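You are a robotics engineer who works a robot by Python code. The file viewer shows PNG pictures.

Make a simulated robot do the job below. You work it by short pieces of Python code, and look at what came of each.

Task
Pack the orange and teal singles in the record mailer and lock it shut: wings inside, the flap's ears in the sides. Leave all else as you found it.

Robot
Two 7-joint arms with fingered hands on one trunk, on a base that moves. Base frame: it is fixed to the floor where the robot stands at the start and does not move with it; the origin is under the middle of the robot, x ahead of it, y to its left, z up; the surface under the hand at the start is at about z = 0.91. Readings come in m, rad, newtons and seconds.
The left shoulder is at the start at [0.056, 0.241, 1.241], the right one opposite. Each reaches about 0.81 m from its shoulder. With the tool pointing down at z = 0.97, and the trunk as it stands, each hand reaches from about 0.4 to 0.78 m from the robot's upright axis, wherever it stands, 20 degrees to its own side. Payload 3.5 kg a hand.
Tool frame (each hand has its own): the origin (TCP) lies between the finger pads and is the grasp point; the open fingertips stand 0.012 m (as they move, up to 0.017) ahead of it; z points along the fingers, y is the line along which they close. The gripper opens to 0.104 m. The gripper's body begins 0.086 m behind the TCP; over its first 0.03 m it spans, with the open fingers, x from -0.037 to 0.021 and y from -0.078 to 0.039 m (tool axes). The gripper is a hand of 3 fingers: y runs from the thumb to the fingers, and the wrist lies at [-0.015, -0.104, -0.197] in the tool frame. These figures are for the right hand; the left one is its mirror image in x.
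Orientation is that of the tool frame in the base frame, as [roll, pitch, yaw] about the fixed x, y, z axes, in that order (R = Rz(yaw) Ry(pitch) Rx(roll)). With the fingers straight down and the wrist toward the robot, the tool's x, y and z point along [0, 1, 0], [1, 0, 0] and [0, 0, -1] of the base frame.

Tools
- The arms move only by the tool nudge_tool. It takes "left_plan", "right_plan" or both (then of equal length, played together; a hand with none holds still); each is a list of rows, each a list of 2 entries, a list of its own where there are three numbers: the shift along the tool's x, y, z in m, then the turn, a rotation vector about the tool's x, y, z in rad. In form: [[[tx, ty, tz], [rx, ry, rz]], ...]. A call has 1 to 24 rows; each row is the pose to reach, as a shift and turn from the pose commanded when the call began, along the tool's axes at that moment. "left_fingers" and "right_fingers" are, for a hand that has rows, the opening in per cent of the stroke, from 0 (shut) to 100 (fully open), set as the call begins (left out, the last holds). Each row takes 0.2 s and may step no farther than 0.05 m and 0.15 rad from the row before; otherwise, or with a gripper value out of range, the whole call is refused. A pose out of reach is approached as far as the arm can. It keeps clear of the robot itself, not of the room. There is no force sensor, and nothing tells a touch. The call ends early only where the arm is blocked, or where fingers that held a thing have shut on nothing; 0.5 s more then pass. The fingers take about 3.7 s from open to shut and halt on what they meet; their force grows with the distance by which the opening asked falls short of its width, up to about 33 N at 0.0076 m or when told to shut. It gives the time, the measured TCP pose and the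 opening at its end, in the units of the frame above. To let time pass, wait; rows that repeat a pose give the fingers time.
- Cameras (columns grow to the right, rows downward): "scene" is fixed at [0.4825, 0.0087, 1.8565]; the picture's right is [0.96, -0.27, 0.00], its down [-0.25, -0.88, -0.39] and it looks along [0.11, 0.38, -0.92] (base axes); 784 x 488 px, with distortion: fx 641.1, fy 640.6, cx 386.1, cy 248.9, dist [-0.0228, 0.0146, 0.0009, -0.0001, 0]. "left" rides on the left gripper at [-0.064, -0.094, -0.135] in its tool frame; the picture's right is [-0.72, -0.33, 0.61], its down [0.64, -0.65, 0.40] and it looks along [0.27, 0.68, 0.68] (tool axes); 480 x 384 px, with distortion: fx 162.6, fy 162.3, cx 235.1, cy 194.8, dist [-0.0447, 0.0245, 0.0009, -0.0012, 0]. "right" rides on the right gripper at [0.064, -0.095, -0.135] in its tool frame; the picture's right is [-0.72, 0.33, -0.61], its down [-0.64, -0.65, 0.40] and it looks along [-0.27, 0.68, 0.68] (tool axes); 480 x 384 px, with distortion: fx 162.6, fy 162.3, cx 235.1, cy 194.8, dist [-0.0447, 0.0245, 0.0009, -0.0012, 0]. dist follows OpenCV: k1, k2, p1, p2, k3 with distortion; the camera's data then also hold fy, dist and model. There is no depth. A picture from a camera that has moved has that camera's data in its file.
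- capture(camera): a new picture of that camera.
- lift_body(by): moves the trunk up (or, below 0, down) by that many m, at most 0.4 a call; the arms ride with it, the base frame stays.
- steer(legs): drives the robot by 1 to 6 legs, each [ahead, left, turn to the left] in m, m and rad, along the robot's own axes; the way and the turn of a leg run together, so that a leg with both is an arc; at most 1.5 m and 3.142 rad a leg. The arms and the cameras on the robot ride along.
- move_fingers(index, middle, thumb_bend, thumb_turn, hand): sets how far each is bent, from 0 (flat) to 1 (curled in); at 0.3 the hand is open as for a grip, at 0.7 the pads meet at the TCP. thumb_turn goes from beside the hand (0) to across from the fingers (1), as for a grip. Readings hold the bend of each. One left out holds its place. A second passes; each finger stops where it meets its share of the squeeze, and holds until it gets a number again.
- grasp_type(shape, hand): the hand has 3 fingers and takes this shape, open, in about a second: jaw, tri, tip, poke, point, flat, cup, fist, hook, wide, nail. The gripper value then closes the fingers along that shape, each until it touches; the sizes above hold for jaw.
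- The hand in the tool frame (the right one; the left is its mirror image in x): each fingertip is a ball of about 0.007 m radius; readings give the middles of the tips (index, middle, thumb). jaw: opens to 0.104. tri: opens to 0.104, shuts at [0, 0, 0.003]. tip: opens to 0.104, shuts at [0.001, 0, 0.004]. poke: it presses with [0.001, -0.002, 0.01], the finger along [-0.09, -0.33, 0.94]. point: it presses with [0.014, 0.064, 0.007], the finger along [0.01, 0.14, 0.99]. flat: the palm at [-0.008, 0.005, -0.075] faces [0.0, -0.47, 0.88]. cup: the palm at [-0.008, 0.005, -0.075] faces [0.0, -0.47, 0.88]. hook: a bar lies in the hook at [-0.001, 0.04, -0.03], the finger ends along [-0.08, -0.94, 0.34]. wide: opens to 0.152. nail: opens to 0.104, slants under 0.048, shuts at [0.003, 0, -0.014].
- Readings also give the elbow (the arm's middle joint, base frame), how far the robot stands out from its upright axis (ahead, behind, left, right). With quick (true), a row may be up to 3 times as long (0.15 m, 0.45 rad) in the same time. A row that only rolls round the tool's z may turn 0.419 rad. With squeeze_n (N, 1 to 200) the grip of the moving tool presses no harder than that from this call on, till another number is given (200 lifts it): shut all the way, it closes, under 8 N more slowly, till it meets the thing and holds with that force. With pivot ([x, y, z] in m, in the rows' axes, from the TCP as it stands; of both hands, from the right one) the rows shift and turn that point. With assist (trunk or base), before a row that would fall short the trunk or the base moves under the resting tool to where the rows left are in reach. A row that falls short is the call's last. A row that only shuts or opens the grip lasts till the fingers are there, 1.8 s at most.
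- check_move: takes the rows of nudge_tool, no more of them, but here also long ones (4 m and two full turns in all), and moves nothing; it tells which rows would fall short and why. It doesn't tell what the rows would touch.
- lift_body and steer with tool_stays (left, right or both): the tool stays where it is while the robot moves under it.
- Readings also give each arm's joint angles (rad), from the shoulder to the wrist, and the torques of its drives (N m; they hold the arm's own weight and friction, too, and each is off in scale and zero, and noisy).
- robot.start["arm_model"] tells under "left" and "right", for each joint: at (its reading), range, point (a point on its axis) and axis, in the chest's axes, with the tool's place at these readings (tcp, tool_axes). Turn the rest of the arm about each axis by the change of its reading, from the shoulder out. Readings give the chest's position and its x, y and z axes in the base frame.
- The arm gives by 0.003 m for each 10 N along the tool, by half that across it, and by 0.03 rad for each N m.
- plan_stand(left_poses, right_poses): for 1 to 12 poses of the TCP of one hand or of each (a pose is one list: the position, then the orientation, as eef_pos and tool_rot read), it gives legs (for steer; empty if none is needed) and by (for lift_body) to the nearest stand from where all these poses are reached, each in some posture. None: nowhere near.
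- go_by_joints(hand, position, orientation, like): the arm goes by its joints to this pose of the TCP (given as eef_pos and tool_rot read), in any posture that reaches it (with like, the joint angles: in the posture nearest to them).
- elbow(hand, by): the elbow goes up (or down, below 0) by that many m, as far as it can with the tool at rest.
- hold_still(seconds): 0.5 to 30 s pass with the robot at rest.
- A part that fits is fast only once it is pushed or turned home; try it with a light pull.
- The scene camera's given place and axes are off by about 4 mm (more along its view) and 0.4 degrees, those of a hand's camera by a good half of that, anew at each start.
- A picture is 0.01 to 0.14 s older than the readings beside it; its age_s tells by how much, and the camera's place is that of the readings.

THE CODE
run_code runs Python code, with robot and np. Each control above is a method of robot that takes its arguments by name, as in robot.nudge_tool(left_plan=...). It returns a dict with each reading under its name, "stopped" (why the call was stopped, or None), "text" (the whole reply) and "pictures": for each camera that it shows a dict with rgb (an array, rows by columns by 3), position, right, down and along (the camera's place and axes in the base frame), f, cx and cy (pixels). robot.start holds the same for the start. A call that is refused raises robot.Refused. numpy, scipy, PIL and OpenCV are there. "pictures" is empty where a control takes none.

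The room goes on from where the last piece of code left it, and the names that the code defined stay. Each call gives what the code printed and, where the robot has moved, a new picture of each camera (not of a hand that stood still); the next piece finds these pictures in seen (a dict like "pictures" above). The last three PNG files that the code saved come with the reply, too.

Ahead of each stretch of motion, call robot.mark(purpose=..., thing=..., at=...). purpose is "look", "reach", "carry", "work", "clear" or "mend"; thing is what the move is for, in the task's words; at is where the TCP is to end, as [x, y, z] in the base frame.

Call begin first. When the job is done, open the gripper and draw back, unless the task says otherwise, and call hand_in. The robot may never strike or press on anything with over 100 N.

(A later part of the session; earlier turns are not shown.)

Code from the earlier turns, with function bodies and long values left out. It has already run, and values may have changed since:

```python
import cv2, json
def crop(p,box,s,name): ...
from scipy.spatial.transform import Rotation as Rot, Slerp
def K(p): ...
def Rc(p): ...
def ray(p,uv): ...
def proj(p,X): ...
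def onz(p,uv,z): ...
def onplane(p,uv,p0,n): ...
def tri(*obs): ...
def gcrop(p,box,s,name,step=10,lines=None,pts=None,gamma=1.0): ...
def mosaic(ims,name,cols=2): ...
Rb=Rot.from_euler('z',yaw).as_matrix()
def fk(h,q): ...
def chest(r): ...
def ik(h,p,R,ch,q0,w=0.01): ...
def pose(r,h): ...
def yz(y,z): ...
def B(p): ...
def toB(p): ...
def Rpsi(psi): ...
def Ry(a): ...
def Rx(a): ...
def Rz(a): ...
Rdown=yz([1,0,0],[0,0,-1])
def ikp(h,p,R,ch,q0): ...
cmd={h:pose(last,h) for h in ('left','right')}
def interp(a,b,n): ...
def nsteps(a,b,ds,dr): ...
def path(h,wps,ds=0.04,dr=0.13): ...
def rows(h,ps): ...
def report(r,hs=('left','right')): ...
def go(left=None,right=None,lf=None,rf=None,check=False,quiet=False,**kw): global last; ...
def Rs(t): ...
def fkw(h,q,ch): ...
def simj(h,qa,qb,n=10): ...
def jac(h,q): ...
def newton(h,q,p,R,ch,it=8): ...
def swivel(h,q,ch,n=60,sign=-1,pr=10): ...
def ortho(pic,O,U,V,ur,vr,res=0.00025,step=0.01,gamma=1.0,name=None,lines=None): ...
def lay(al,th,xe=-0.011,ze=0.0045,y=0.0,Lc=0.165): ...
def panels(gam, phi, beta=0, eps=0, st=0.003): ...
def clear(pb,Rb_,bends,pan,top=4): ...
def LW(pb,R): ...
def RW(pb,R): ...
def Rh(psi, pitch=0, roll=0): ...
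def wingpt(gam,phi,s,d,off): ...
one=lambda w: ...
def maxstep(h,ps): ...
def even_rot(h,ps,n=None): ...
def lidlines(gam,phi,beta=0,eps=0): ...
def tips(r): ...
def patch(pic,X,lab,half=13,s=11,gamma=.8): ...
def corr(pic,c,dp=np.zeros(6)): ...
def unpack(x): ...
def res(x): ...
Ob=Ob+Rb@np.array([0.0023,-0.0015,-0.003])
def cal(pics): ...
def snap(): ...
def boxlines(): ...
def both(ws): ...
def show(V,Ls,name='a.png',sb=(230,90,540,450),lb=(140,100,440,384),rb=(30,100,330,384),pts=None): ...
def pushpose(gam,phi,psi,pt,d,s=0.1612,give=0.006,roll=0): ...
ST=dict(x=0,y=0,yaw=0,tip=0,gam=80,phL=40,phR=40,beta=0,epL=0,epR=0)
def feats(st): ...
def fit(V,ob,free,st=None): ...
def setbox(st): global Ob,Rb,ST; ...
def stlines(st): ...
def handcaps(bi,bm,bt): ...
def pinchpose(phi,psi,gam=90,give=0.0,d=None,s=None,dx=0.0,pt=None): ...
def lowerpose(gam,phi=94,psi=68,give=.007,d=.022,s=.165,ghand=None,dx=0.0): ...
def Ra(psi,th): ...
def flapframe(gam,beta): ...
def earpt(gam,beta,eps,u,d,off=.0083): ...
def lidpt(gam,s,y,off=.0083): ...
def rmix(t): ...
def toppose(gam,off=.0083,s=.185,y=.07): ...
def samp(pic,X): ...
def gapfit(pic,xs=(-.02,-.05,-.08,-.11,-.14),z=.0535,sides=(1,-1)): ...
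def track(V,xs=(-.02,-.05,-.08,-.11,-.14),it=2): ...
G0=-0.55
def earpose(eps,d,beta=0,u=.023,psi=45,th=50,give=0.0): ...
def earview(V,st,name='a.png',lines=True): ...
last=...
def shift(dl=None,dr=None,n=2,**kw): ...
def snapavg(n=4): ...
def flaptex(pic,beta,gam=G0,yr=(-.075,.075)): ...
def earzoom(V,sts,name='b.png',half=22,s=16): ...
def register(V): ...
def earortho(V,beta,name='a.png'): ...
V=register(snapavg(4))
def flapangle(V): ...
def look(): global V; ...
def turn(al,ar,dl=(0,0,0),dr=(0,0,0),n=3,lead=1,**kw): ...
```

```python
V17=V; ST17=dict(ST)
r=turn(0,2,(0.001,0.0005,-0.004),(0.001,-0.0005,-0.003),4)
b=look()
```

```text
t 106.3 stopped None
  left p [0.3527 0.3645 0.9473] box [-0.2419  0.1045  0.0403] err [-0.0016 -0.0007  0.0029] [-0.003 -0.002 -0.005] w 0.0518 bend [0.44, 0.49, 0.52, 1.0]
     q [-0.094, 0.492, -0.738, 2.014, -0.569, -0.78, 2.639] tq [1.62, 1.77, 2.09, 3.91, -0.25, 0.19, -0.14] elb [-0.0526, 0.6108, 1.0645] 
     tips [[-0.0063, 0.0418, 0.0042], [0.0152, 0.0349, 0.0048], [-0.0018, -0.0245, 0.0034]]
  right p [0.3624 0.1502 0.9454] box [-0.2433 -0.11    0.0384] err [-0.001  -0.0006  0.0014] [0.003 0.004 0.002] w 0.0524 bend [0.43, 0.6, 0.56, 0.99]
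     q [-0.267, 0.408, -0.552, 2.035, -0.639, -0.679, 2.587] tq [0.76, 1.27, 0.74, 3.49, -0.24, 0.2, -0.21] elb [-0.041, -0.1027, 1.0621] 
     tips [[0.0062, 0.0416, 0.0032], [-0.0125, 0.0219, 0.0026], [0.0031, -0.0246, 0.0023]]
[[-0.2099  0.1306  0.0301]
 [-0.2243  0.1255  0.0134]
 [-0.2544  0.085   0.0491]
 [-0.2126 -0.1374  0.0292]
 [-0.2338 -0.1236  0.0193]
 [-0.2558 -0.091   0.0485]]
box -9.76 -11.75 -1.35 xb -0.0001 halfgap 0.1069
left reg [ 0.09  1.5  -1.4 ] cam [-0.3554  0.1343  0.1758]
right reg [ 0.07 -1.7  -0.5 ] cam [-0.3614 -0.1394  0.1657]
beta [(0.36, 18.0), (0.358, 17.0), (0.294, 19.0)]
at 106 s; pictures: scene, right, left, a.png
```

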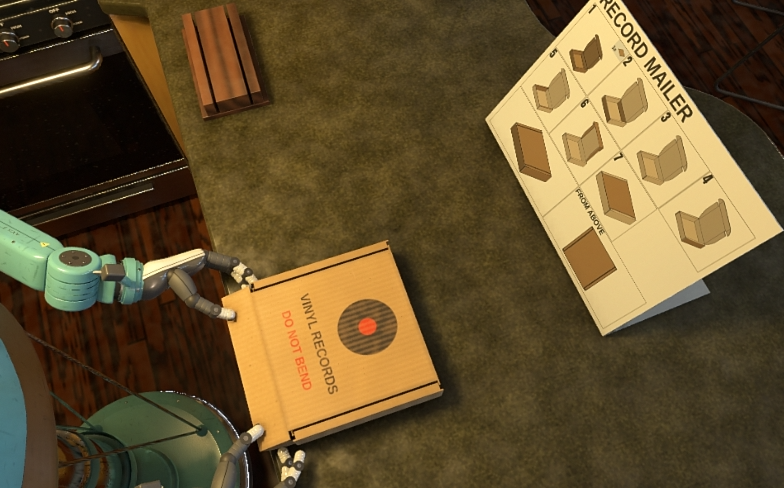

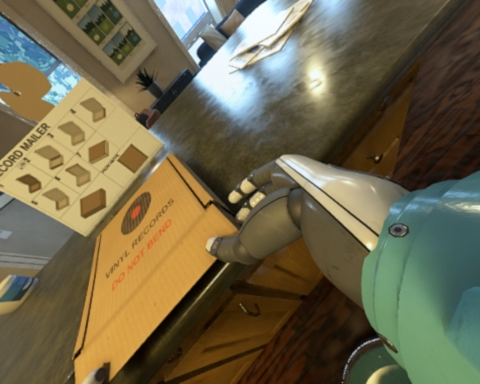

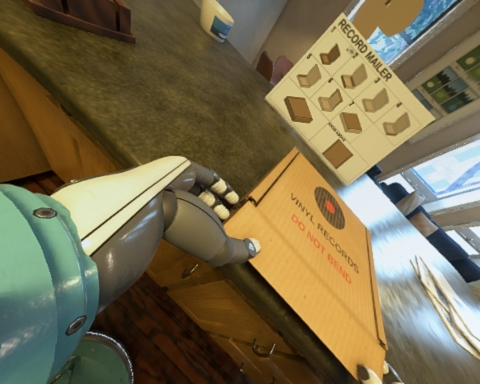

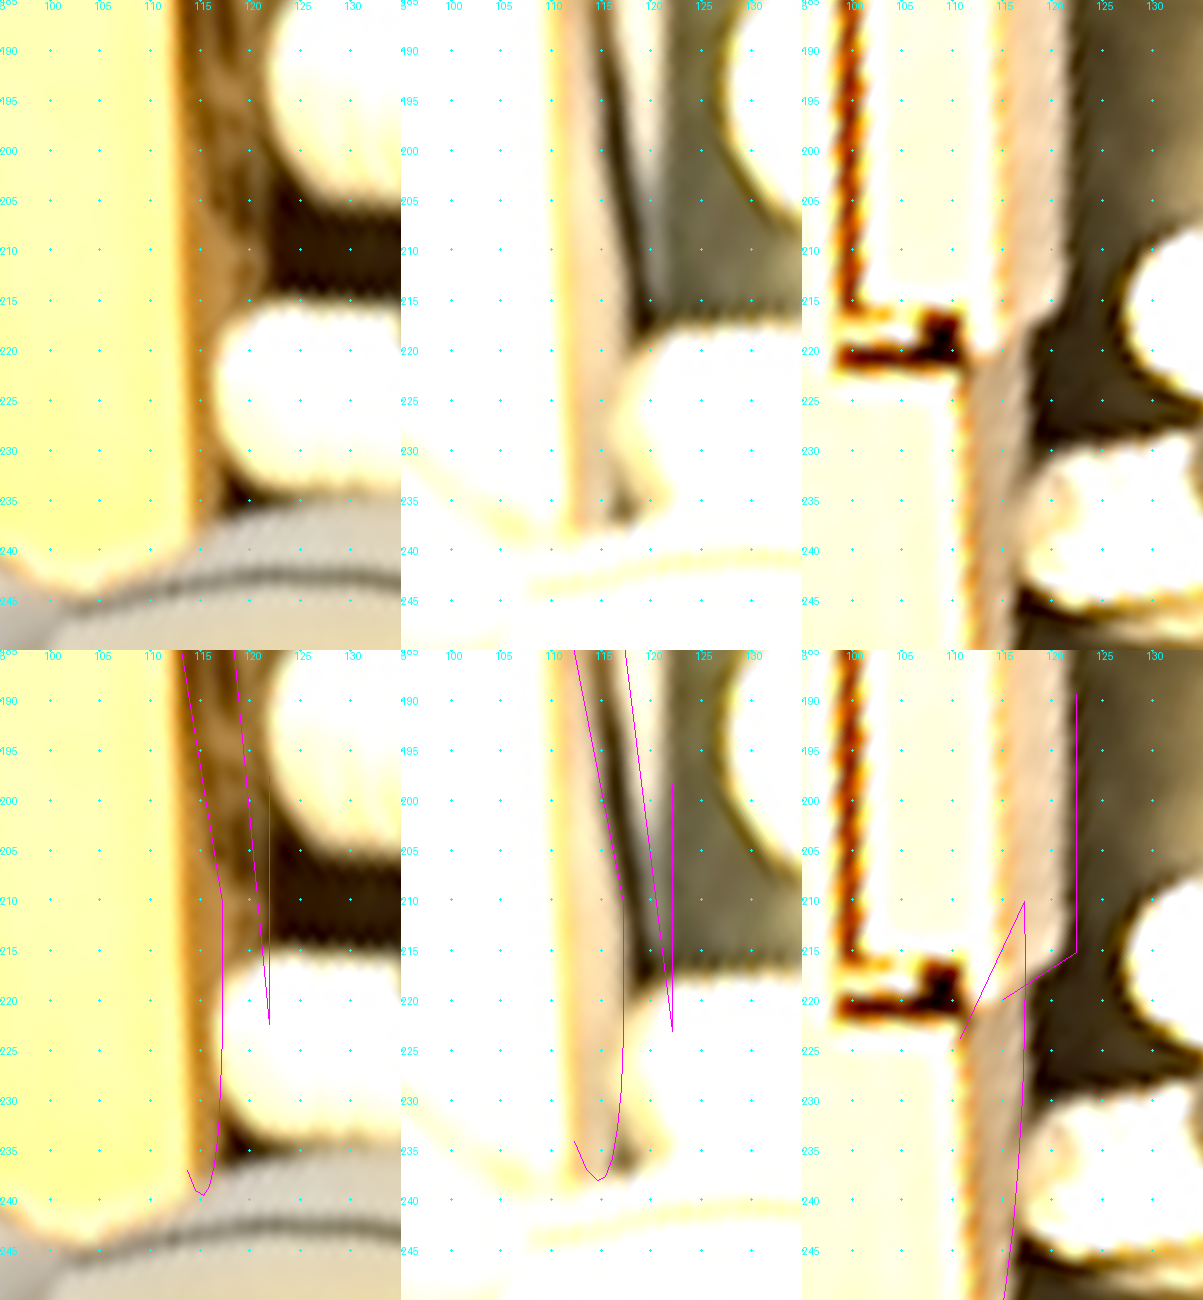

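```python
def thumbc(h):  # commanded thumb tip in world
    p,R=cmd[h]; return p+R@np.array([0,-.0243,.003])
def about_thumb(h,Q,d,n,delay=0):
    p,R=cmd[h]; t0=thumbc(h); rv=Rot.from_matrix(Rb@Q@Rb.T).as_rotvec(); o=[]
    for i in range(1,n+1):
        a=max(0,(i-delay)/(n-delay)); Qi=Rot.from_rotvec(rv*a).as_matrix()
        o.append((t0+Qi@(p-t0)+Rb@np.array(d,float)*i/n,Qi@R))
    return o
print(toB(thumbc('left')),toB(thumbc('right')))
pl=about_thumb('left',Rx(22),(0.003,-0.0025,-0.0075),6); pr=about_thumb('right',Rx(-22),(0.003,0.0025,-0.0075),6)
c=robot.check_move(left_plan=rows('left',pl),right_plan=rows('right',pr)); print(c['text'])
if 'every row' in c['text']:
    robot.mark(purpose='work',thing="mailer's flap",at=pl[-1][0].tolist())
    r=go(pl,pr); print(toB(np.array(tips(last))))
    V=snapavg(2); track(V); b=flapangle(V); ST.update(beta=b,epL=89,epR=89); show(V,stlines(ST),pts=tips(last),sb=(170,200,470,488),lb=(160,100,440,384),rb=(40,100,320,384))
```

```text
[-0.2536  0.086   0.0446] [-0.2556 -0.0901  0.0439]
every row is in reach
left fingertips at the last pose, as now bent (base frame): [[0.387, 0.393, 0.945], [0.372, 0.393, 0.928], [0.345, 0.341, 0.946]]
right fingertips at the last pose, as now bent (base frame): [[0.398, 0.125, 0.946], [0.376, 0.133, 0.932], [0.352, 0.174, 0.946]]
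t 108.3 stopped None
  left p [0.3556 0.3628 0.9475] box [-0.239   0.1026  0.0405] err [-0.0017 -0.0014  0.0029] [-0.007  0.002 -0.   ] w 0.0518 bend [0.44, 0.49, 0.52, 1.0]
     q [-0.007, 0.417, -0.843, 2.037, -0.665, -1.103, 2.33] tq [2.58, 1.1, 2.07, 3.66, -0.34, -0.03, -0.21] elb [-0.0281, 0.591, 1.0559] 
     tips [[-0.0063, 0.0418, 0.0042], [0.0148, 0.0338, 0.0049], [-0.0018, -0.0245, 0.0034]]
  right p [0.3643 0.1535 0.9462] box [-0.2413 -0.1068  0.0392] err [-0.002   0.0013  0.0019] [0.008 0.001 0.002] w 0.0514 bend [0.43, 0.6, 0.55, 1.0]
     q [-0.195, 0.356, -0.654, 2.059, -0.77, -0.96, 2.293] tq [1.79, 1.34, 0.83, 4.47, -0.33, -0.08, -0.2] elb [-0.0252, -0.0883, 1.0535] 
     tips [[0.0062, 0.0416, 0.0032], [-0.0132, 0.021, 0.0021], [0.0037, -0.0236, 0.0028]]
[[-0.2072  0.1308  0.0406]
 [-0.2221  0.1312  0.0236]
 [-0.2514  0.0812  0.0414]
 [-0.2105 -0.1356  0.0409]
 [-0.2329 -0.1263  0.0262]
 [-0.2526 -0.0857  0.0417]]
box -9.85 -11.37 -1.24 xb -0.0001 halfgap 0.1071
beta [(0.774, 30.0), (0.752, 31.0), (0.735, 29.0)]
at 108 s; pictures: scene, right, left, a.png, ba.png
```

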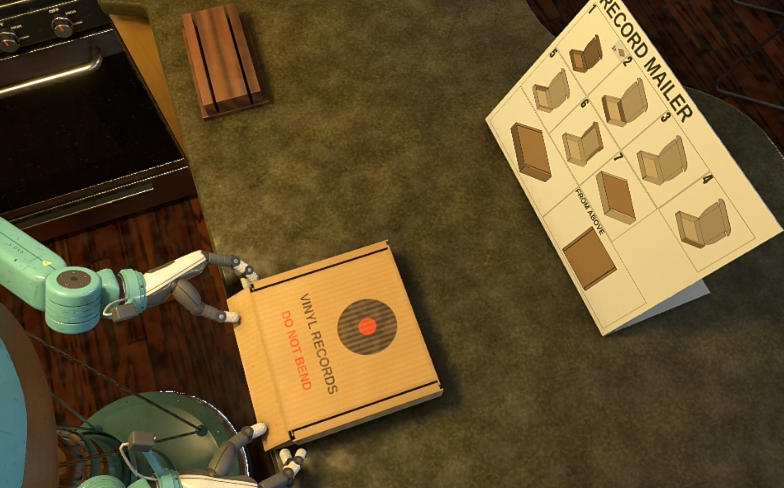

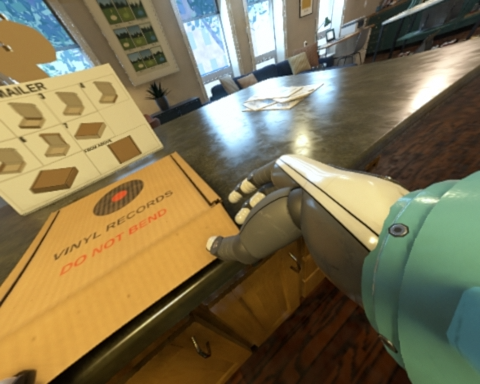

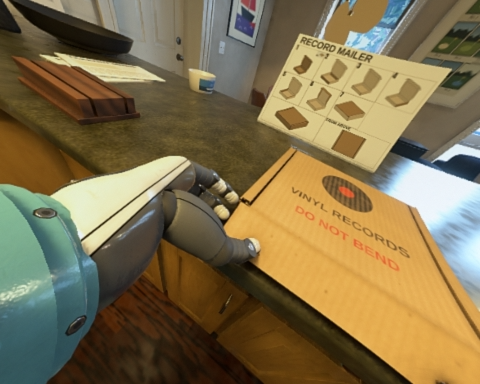

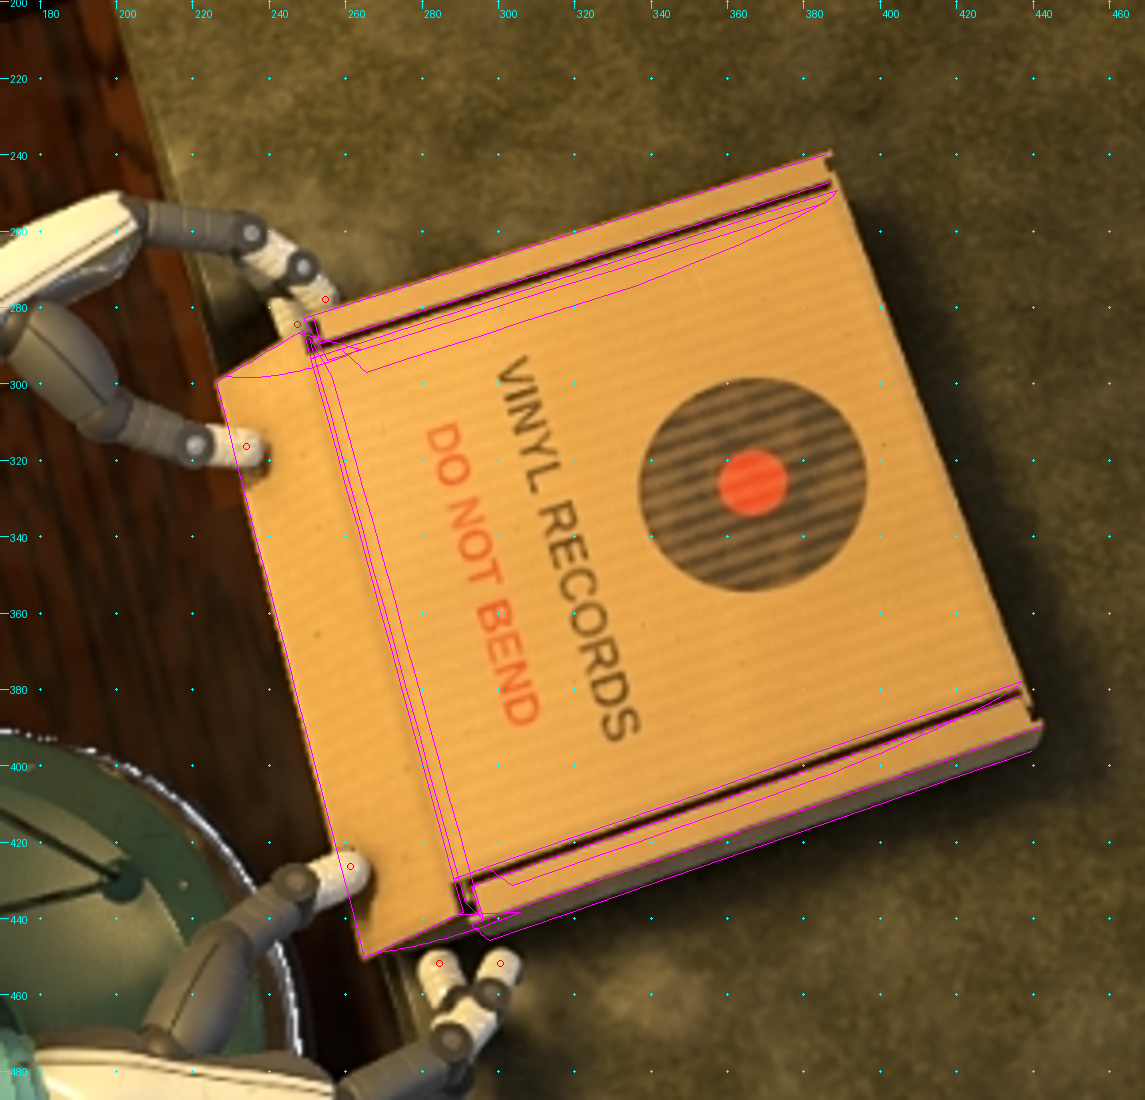

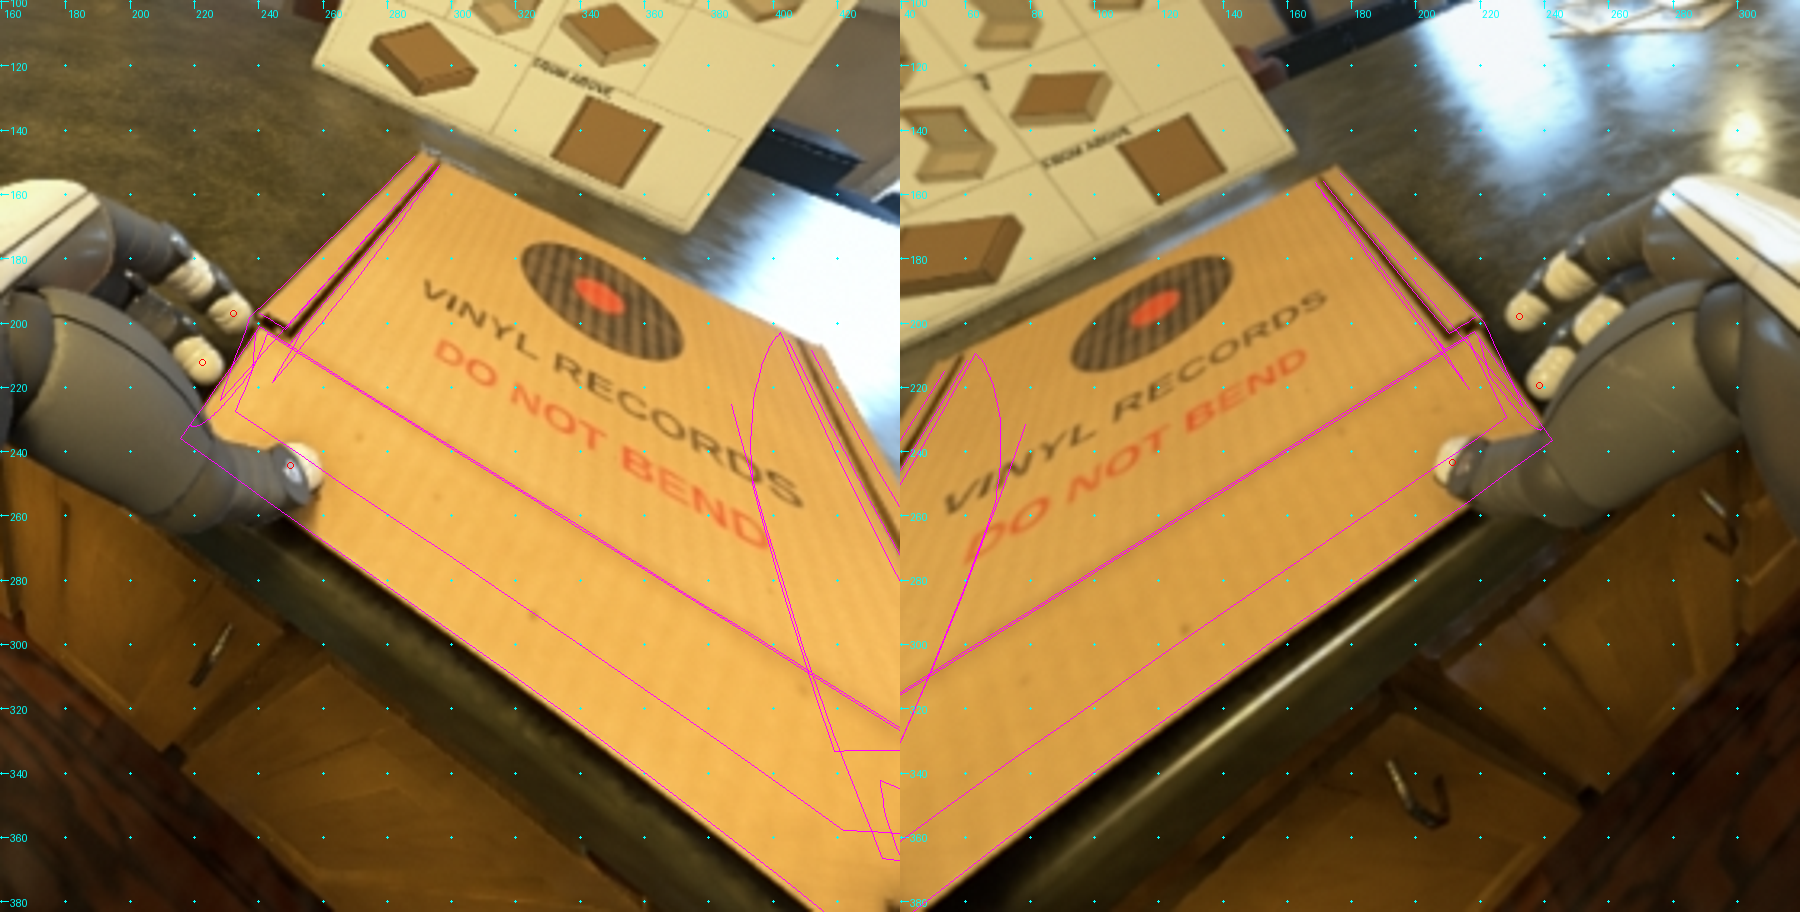

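```python
ch=chest(last); print(toB(ch[0]))
def stoppose(y,yawd,tilt,x=.0085,z=.034,tipy=.0585):
    R=Rz(yawd)@Ry(tilt)@Rdown; return B(np.array([x,y,z])-R@np.array([.006,tipy,.003])),Rb@R
for y,yawd,tilt in [(.06,10,14),(.04,10,14),(.02,10,14),(.04,20,14),(0,0,14)]:
    p,R=stoppose(y,yawd,tilt); q,e1,e2,pts=ikp('right',p,R,ch,np.array([1.,.2,-.8,.8,.5,-1.2,1.3]))
    print(y,yawd,tilt,q.round(2),round(e1,4),'thumb',toB(p+R@[0,-.059,.002]),'wrist',toB(pts[5]).round(3),'elbow',toB(pts[3]).round(3))
    ps=path('right',[(cmd['right'][0]+[0,-.01,.06],cmd['right'][1],1),(p+[0,0,.04],R,1),(p,R,1)])
    print('   ',robot.check_move(right_plan=rows('right',ps))['text'].split('\n')[0])
```

```text
[-0.6257  0.0037  0.4333]
0.06 10 14 [ 1.29 -0.28 -1.48  0.3   1.09 -0.95  0.54] 0.0035 thumb [-0.1025  0.0343  0.0634] wrist [-0.102  0.017  0.268] elbow [-0.335 -0.118  0.344]
    right hand would fall short: row 3 (row 3: the arm is stretched; short by 0.016 m and 0.0 rad; the last pose is in reach with the trunk moved by -0.15 m; with assist the robot looks for a place from which the rows are in reach)
0.04 10 14 [ 1.28 -0.19 -1.47  0.43  1.06 -0.99  0.58] 0.0008 thumb [-0.1025  0.0143  0.0634] wrist [-0.097 -0.001  0.268] elbow [-0.326 -0.144  0.339]
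    every row is in reach
0.02 10 14 [ 1.27 -0.09 -1.46  0.58  1.03 -1.02  0.62] 0.0002 thumb [-0.1025 -0.0057  0.0634] wrist [-0.096 -0.02   0.268] elbow [-0.32  -0.175  0.334]
    every row is in reach
0.04 20 14 [ 1.28 -0.16 -1.46  0.41  1.15 -0.95  0.32] 0.0008 thumb [-0.0964 -0.0045  0.0634] wrist [-0.089 -0.018  0.268] elbow [-0.324 -0.152  0.34 ]
    every row is in reach
0 0 14 [ 1.26 -0.05 -1.46  0.66  0.95 -1.09  0.85] 0.0002 thumb [-0.1053 -0.006   0.0634] wrist [-0.101 -0.021  0.268] elbow [-0.318 -0.186  0.332]
    every row is in reach
at 108 s; pictures: scene
```

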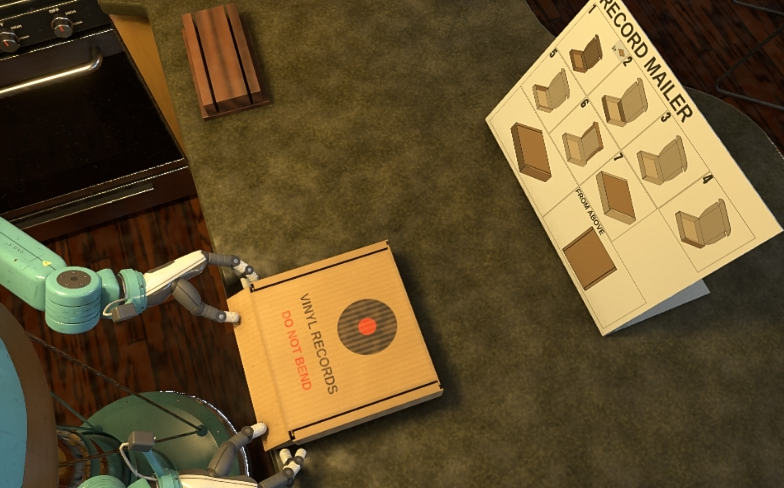

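```python
V=snap()
from PIL import Image
for k in V: Image.fromarray(V[k]['rgb'].astype(np.uint8)).resize((V[k]['rgb'].shape[1]*2,V[k]['rgb'].shape[0]*2),Image.LANCZOS).save(f'cur_{k}.png')
for h in ['left','right']:
    print(h, toB(cmd[h][0]), np.round(Rb.T@cmd[h][1],3))
```

```text
left [-0.2369  0.104   0.0376] [[-0.484  0.628  0.61 ]
 [ 0.336  0.777 -0.533]
 [-0.808 -0.053 -0.587]]
right [-0.2395 -0.1081  0.0373] [[ 0.455  0.621  0.639]
 [ 0.325 -0.783  0.53 ]
 [ 0.829 -0.033 -0.558]]
at 108 s; pictures: cur_scene.png, cur_left.png, cur_right.png
```

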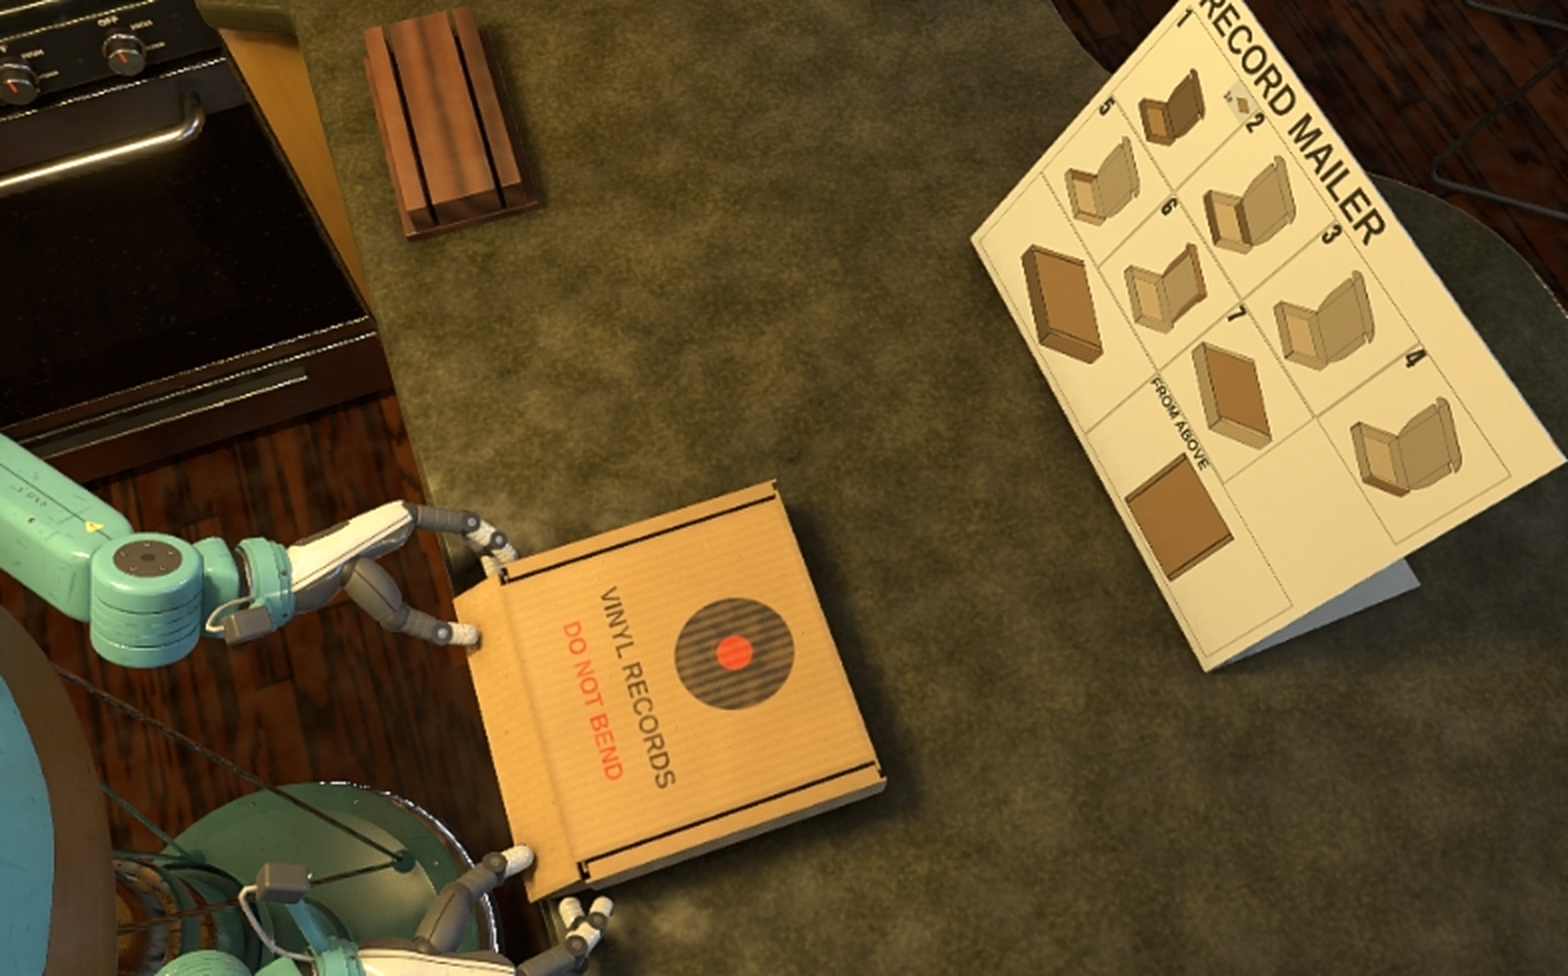

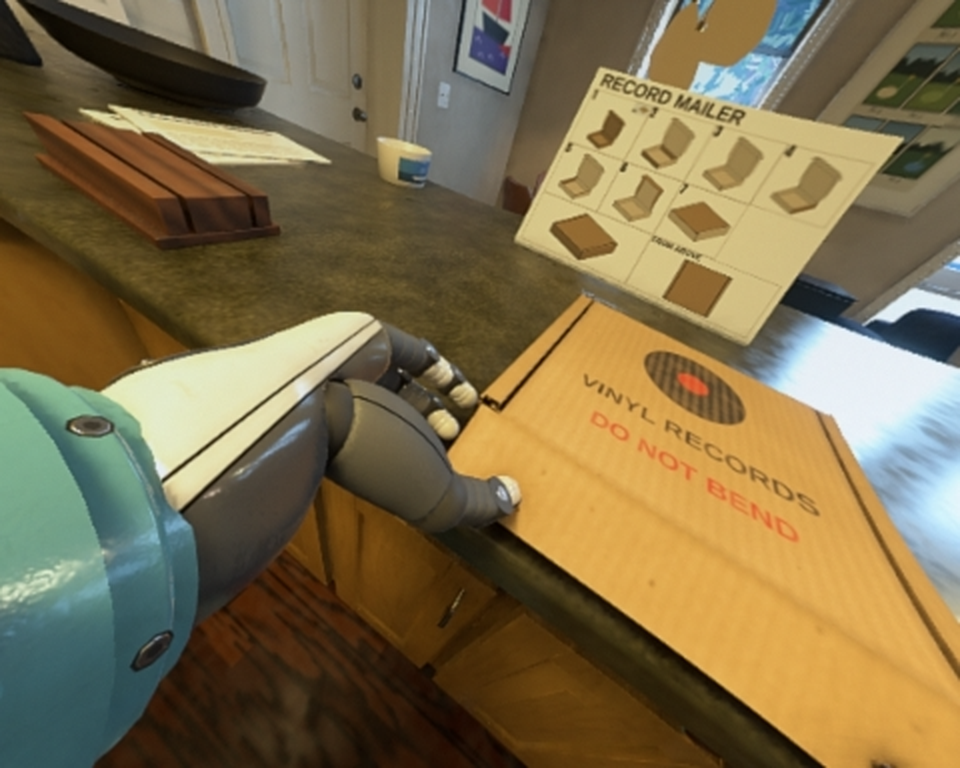

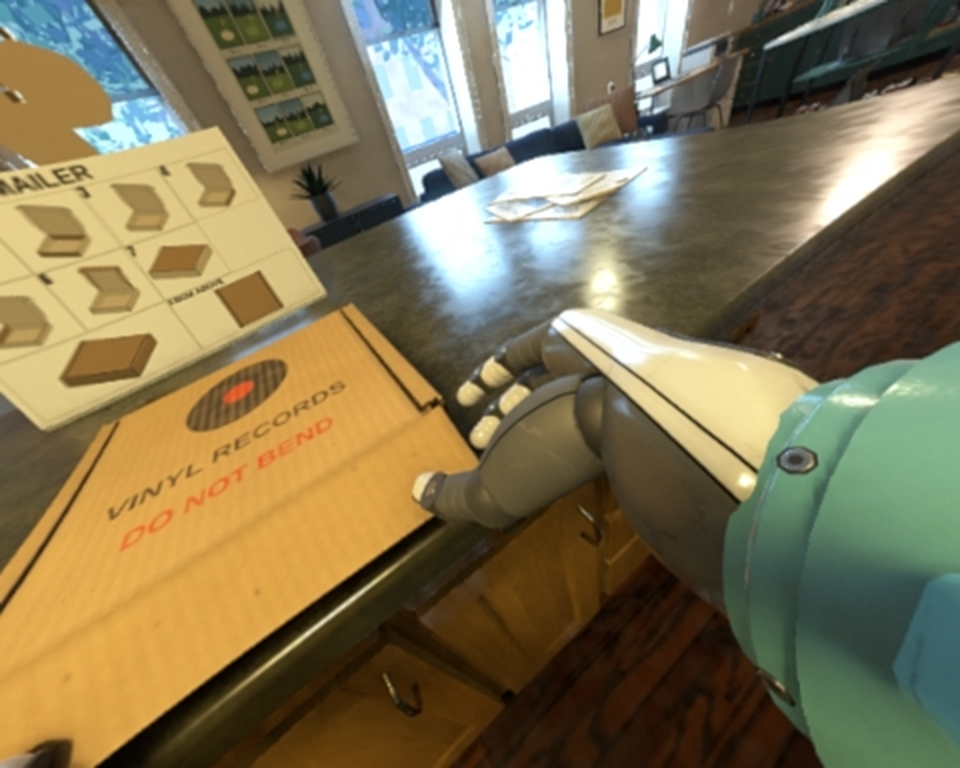

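```python
ps,Rs=stoppose(0.03,10,14)
p0,R0c=cmd['right']
print(toB(ps), np.round(Rb.T@Rs,3), Rot.from_matrix(R0c.T@Rs).magnitude())
up=p0+Rb@np.array([0,-.004,.03])
def slerp(Ra_,Rb_,a): return Ra_@Rot.from_rotvec(Rot.from_matrix(Ra_.T@Rb_).as_rotvec()*a).as_matrix()
def bez(P,n):
    from math import comb
    P=np.array(P); m=len(P)-1
    return [sum(comb(m,k)*t**k*(1-t)**(m-k)*P[k] for k in range(m+1)) for t in np.linspace(0,1,n+1)[1:]]
ab=ps+Rb@np.array([.012,0,.03])
n=13
P=bez([up,up+Rb@np.array([.03,.0,.07]),ab+Rb@np.array([-.03,-.01,.05]),ab],n)
PR=[(P[i],slerp(R0c,Rs,(i+1)/n)) for i in range(n)]
full=interp(cmd['right'],(up,R0c),2)+PR
for p,R in full:
    t=[toB(p+R@np.array(v)) for v in ([.006,.059,.003],[-.011,.059,.004],[0,-.06,.002])]
    print(toB(p).round(3), np.round(t,3).tolist(), 'wrist',toB(p+R@np.array([-.015,-.104,-.197])).round(3))
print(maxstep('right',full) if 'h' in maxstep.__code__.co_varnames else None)
go(None,full,check=True)
```

```text
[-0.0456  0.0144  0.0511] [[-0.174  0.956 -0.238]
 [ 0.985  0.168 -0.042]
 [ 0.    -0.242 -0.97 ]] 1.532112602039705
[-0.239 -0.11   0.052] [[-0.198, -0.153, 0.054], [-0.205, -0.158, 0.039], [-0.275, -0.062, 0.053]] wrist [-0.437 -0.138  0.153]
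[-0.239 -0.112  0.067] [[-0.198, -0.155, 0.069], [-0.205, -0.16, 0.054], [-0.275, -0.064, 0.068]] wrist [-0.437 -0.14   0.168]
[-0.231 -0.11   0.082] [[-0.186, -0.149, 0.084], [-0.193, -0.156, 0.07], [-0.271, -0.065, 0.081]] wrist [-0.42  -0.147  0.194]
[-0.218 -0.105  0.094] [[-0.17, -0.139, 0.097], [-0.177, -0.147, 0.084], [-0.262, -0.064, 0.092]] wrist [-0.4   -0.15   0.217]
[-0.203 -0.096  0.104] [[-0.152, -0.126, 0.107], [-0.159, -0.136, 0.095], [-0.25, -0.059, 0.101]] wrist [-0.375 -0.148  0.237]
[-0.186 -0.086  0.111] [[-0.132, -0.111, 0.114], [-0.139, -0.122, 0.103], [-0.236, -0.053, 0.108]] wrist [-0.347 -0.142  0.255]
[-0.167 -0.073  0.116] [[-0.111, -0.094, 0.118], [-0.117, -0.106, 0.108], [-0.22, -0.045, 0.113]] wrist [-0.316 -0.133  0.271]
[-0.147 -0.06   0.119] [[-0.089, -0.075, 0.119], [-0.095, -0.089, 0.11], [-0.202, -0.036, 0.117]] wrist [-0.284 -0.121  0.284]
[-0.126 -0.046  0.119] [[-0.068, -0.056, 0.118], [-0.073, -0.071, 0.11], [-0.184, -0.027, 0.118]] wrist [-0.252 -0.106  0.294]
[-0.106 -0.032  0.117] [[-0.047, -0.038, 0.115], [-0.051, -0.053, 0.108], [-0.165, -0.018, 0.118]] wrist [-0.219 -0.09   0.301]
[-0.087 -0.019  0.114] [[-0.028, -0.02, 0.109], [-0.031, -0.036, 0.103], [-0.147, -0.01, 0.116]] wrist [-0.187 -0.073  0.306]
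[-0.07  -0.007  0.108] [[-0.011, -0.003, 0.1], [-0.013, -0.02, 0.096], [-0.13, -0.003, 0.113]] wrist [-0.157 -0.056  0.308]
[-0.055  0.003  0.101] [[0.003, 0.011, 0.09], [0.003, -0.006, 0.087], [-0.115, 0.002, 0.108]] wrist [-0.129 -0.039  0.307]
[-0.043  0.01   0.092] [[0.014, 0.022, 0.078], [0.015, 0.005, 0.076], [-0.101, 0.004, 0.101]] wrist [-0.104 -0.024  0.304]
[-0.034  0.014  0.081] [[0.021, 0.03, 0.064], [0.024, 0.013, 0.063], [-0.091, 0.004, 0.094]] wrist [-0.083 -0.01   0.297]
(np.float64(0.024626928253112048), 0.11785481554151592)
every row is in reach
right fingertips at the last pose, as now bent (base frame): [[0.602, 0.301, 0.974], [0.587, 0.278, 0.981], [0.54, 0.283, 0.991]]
at 108 s; pictures: scene
```

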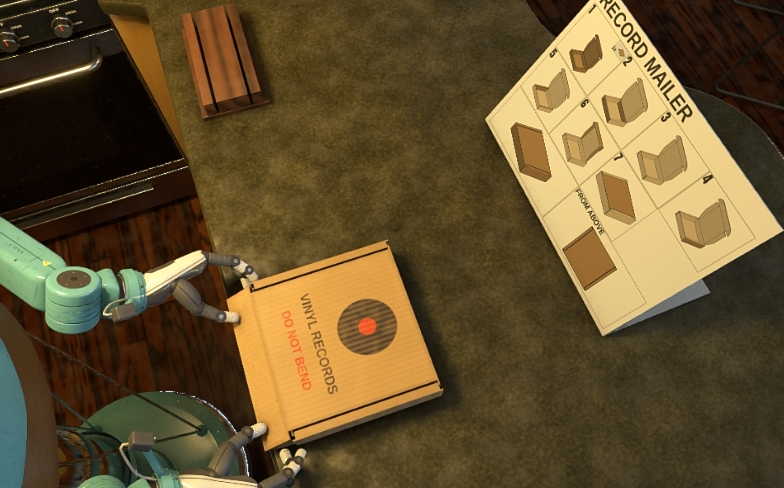

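```python
robot.mark(purpose='reach',thing='back wall of the record mailer',at=ps.tolist())
pl,Rl=cmd['left']
L=[(pl+Rb@np.array([0,0,-.0025]),Rl)]*2
r=go(L,[(p0+Rb@np.array([0,-.001,.008]),R0c),(up,R0c)])
print(toB(np.array(tips(last))))
V=snap()
try: print(flapangle(V))
except Exception as e: print(e)
```

```text
t 109.7 stopped None
  left p [0.3558 0.3623 0.9457] box [-0.2385  0.1022  0.0387] err [-0.0015 -0.0019  0.0036] [-0.007 -0.002 -0.003] w 0.0508 bend [0.44, 0.49, 0.53, 0.99]
     q [-0.01, 0.417, -0.843, 2.028, -0.674, -1.091, 2.339] tq [1.95, 0.58, 1.32, 2.27, -0.04, -0.15, -0.32] elb [-0.0281, 0.591, 1.0559] 
     tips [[-0.0063, 0.0418, 0.0042], [0.0148, 0.0338, 0.0049], [-0.0041, -0.0244, 0.0032]]
  right p [0.366  0.1496 0.9748] box [-0.2399 -0.1108  0.0678] err [-0.0006  0.0014  0.0005] [0.003 0.001 0.001] w 0.0508 bend [0.43, 0.6, 0.58, 1.0]
     q [-0.188, 0.367, -0.642, 2.159, -0.709, -1.033, 2.206] tq [2.61, 1.2, 0.99, 5.58, -0.54, 0.55, -0.04] elb [-0.0211, -0.09, 1.054] 
     tips [[0.0062, 0.0416, 0.0032], [-0.0132, 0.021, 0.0021], [-0.0004, -0.0241, 0.0028]]
[[-0.2066  0.1302  0.039 ]
 [-0.2214  0.1306  0.0219]
 [-0.25    0.0802  0.0416]
 [-0.2092 -0.1396  0.0697]
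 [-0.2315 -0.1303  0.0549]
 [-0.2533 -0.0905  0.0668]]
beta [(0.765, 31.0), (0.759, 32.0), (0.712, 30.0)]
31.0
at 110 s; pictures: scene, right
```

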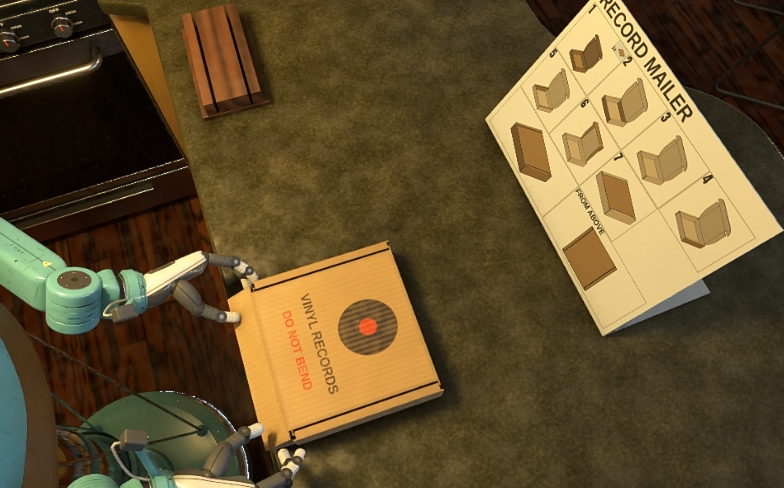

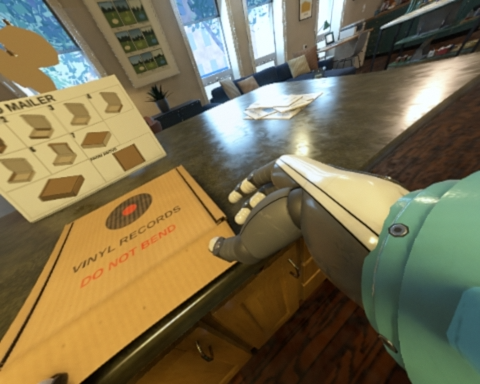

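```python
V=snapavg(3)
Ob_old,Rb_old=Ob.copy(),Rb.copy()
track(V)
print(Ob-Ob_old, ST)
```

```text
box -9.47 -12.37 -1.5 xb -0.0001 halfgap 0.1068
[ 0.0005 -0.001   0.    ] {'x': np.float64(-9.473935442847955), 'y': np.float64(-12.37480939965813), 'yaw': np.float64(-1.5049026706456696), 'tip': 0, 'gam': -0.55, 'phL': 86, 'phR': 86, 'beta': 30.0, 'epL': 89, 'epR': 89}
at 110 s; pictures: none, as the robot has not moved
```

```python
ps,Rs=stoppose(0.03,10,14)
ab=ps+Rb@np.array([.012,0,.034])
n=13
P=bez([up,up+Rb@np.array([.03,.0,.07]),ab+Rb@np.array([-.03,-.01,.05]),ab],n)
PR=[(P[i],slerp(R0c,Rs,(i+1)/n)) for i in range(n)]
robot.mark(purpose='reach',thing='back wall of the record mailer',at=ps.tolist())
r=go(None,PR,rf=100)
print(toB(np.array(tips(last))))
V=snap()
for k in V: Image.fromarray(V[k]['rgb'].astype(np.uint8)).resize((V[k]['rgb'].shape[1]*2,V[k]['rgb'].shape[0]*2),Image.LANCZOS).save(f'cur_{k}.png')
```

```text
t 113.0 stopped None
  right p [0.5638 0.2855 0.9903] box [-0.0355  0.015   0.0833] err [-0.0019  0.0006 -0.0018] [0.    0.002 0.001] w 0.0971 bend [0.32, 0.3, 0.34, 0.97]
     q [1.248, -0.202, -0.998, 0.435, 0.67, -1.126, 0.459] tq [16.33, -2.17, 1.97, 3.49, -0.11, 0.48, 0.03] elb [0.2861, 0.1109, 1.2506] 
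     tips [[0.0059, 0.0558, 0.0041], [-0.0107, 0.0587, 0.0041], [-0.0001, -0.0588, 0.0011]]
[[-0.2075  0.13    0.0386]
 [-0.2223  0.1304  0.0216]
 [-0.2507  0.0797  0.0411]
 [ 0.0158  0.0301  0.0657]
 [ 0.0214  0.0143  0.065 ]
 [-0.0919  0.0049  0.0966]]
at 114 s; pictures: scene, right, cur_scene.png, cur_left.png, cur_right.png
```

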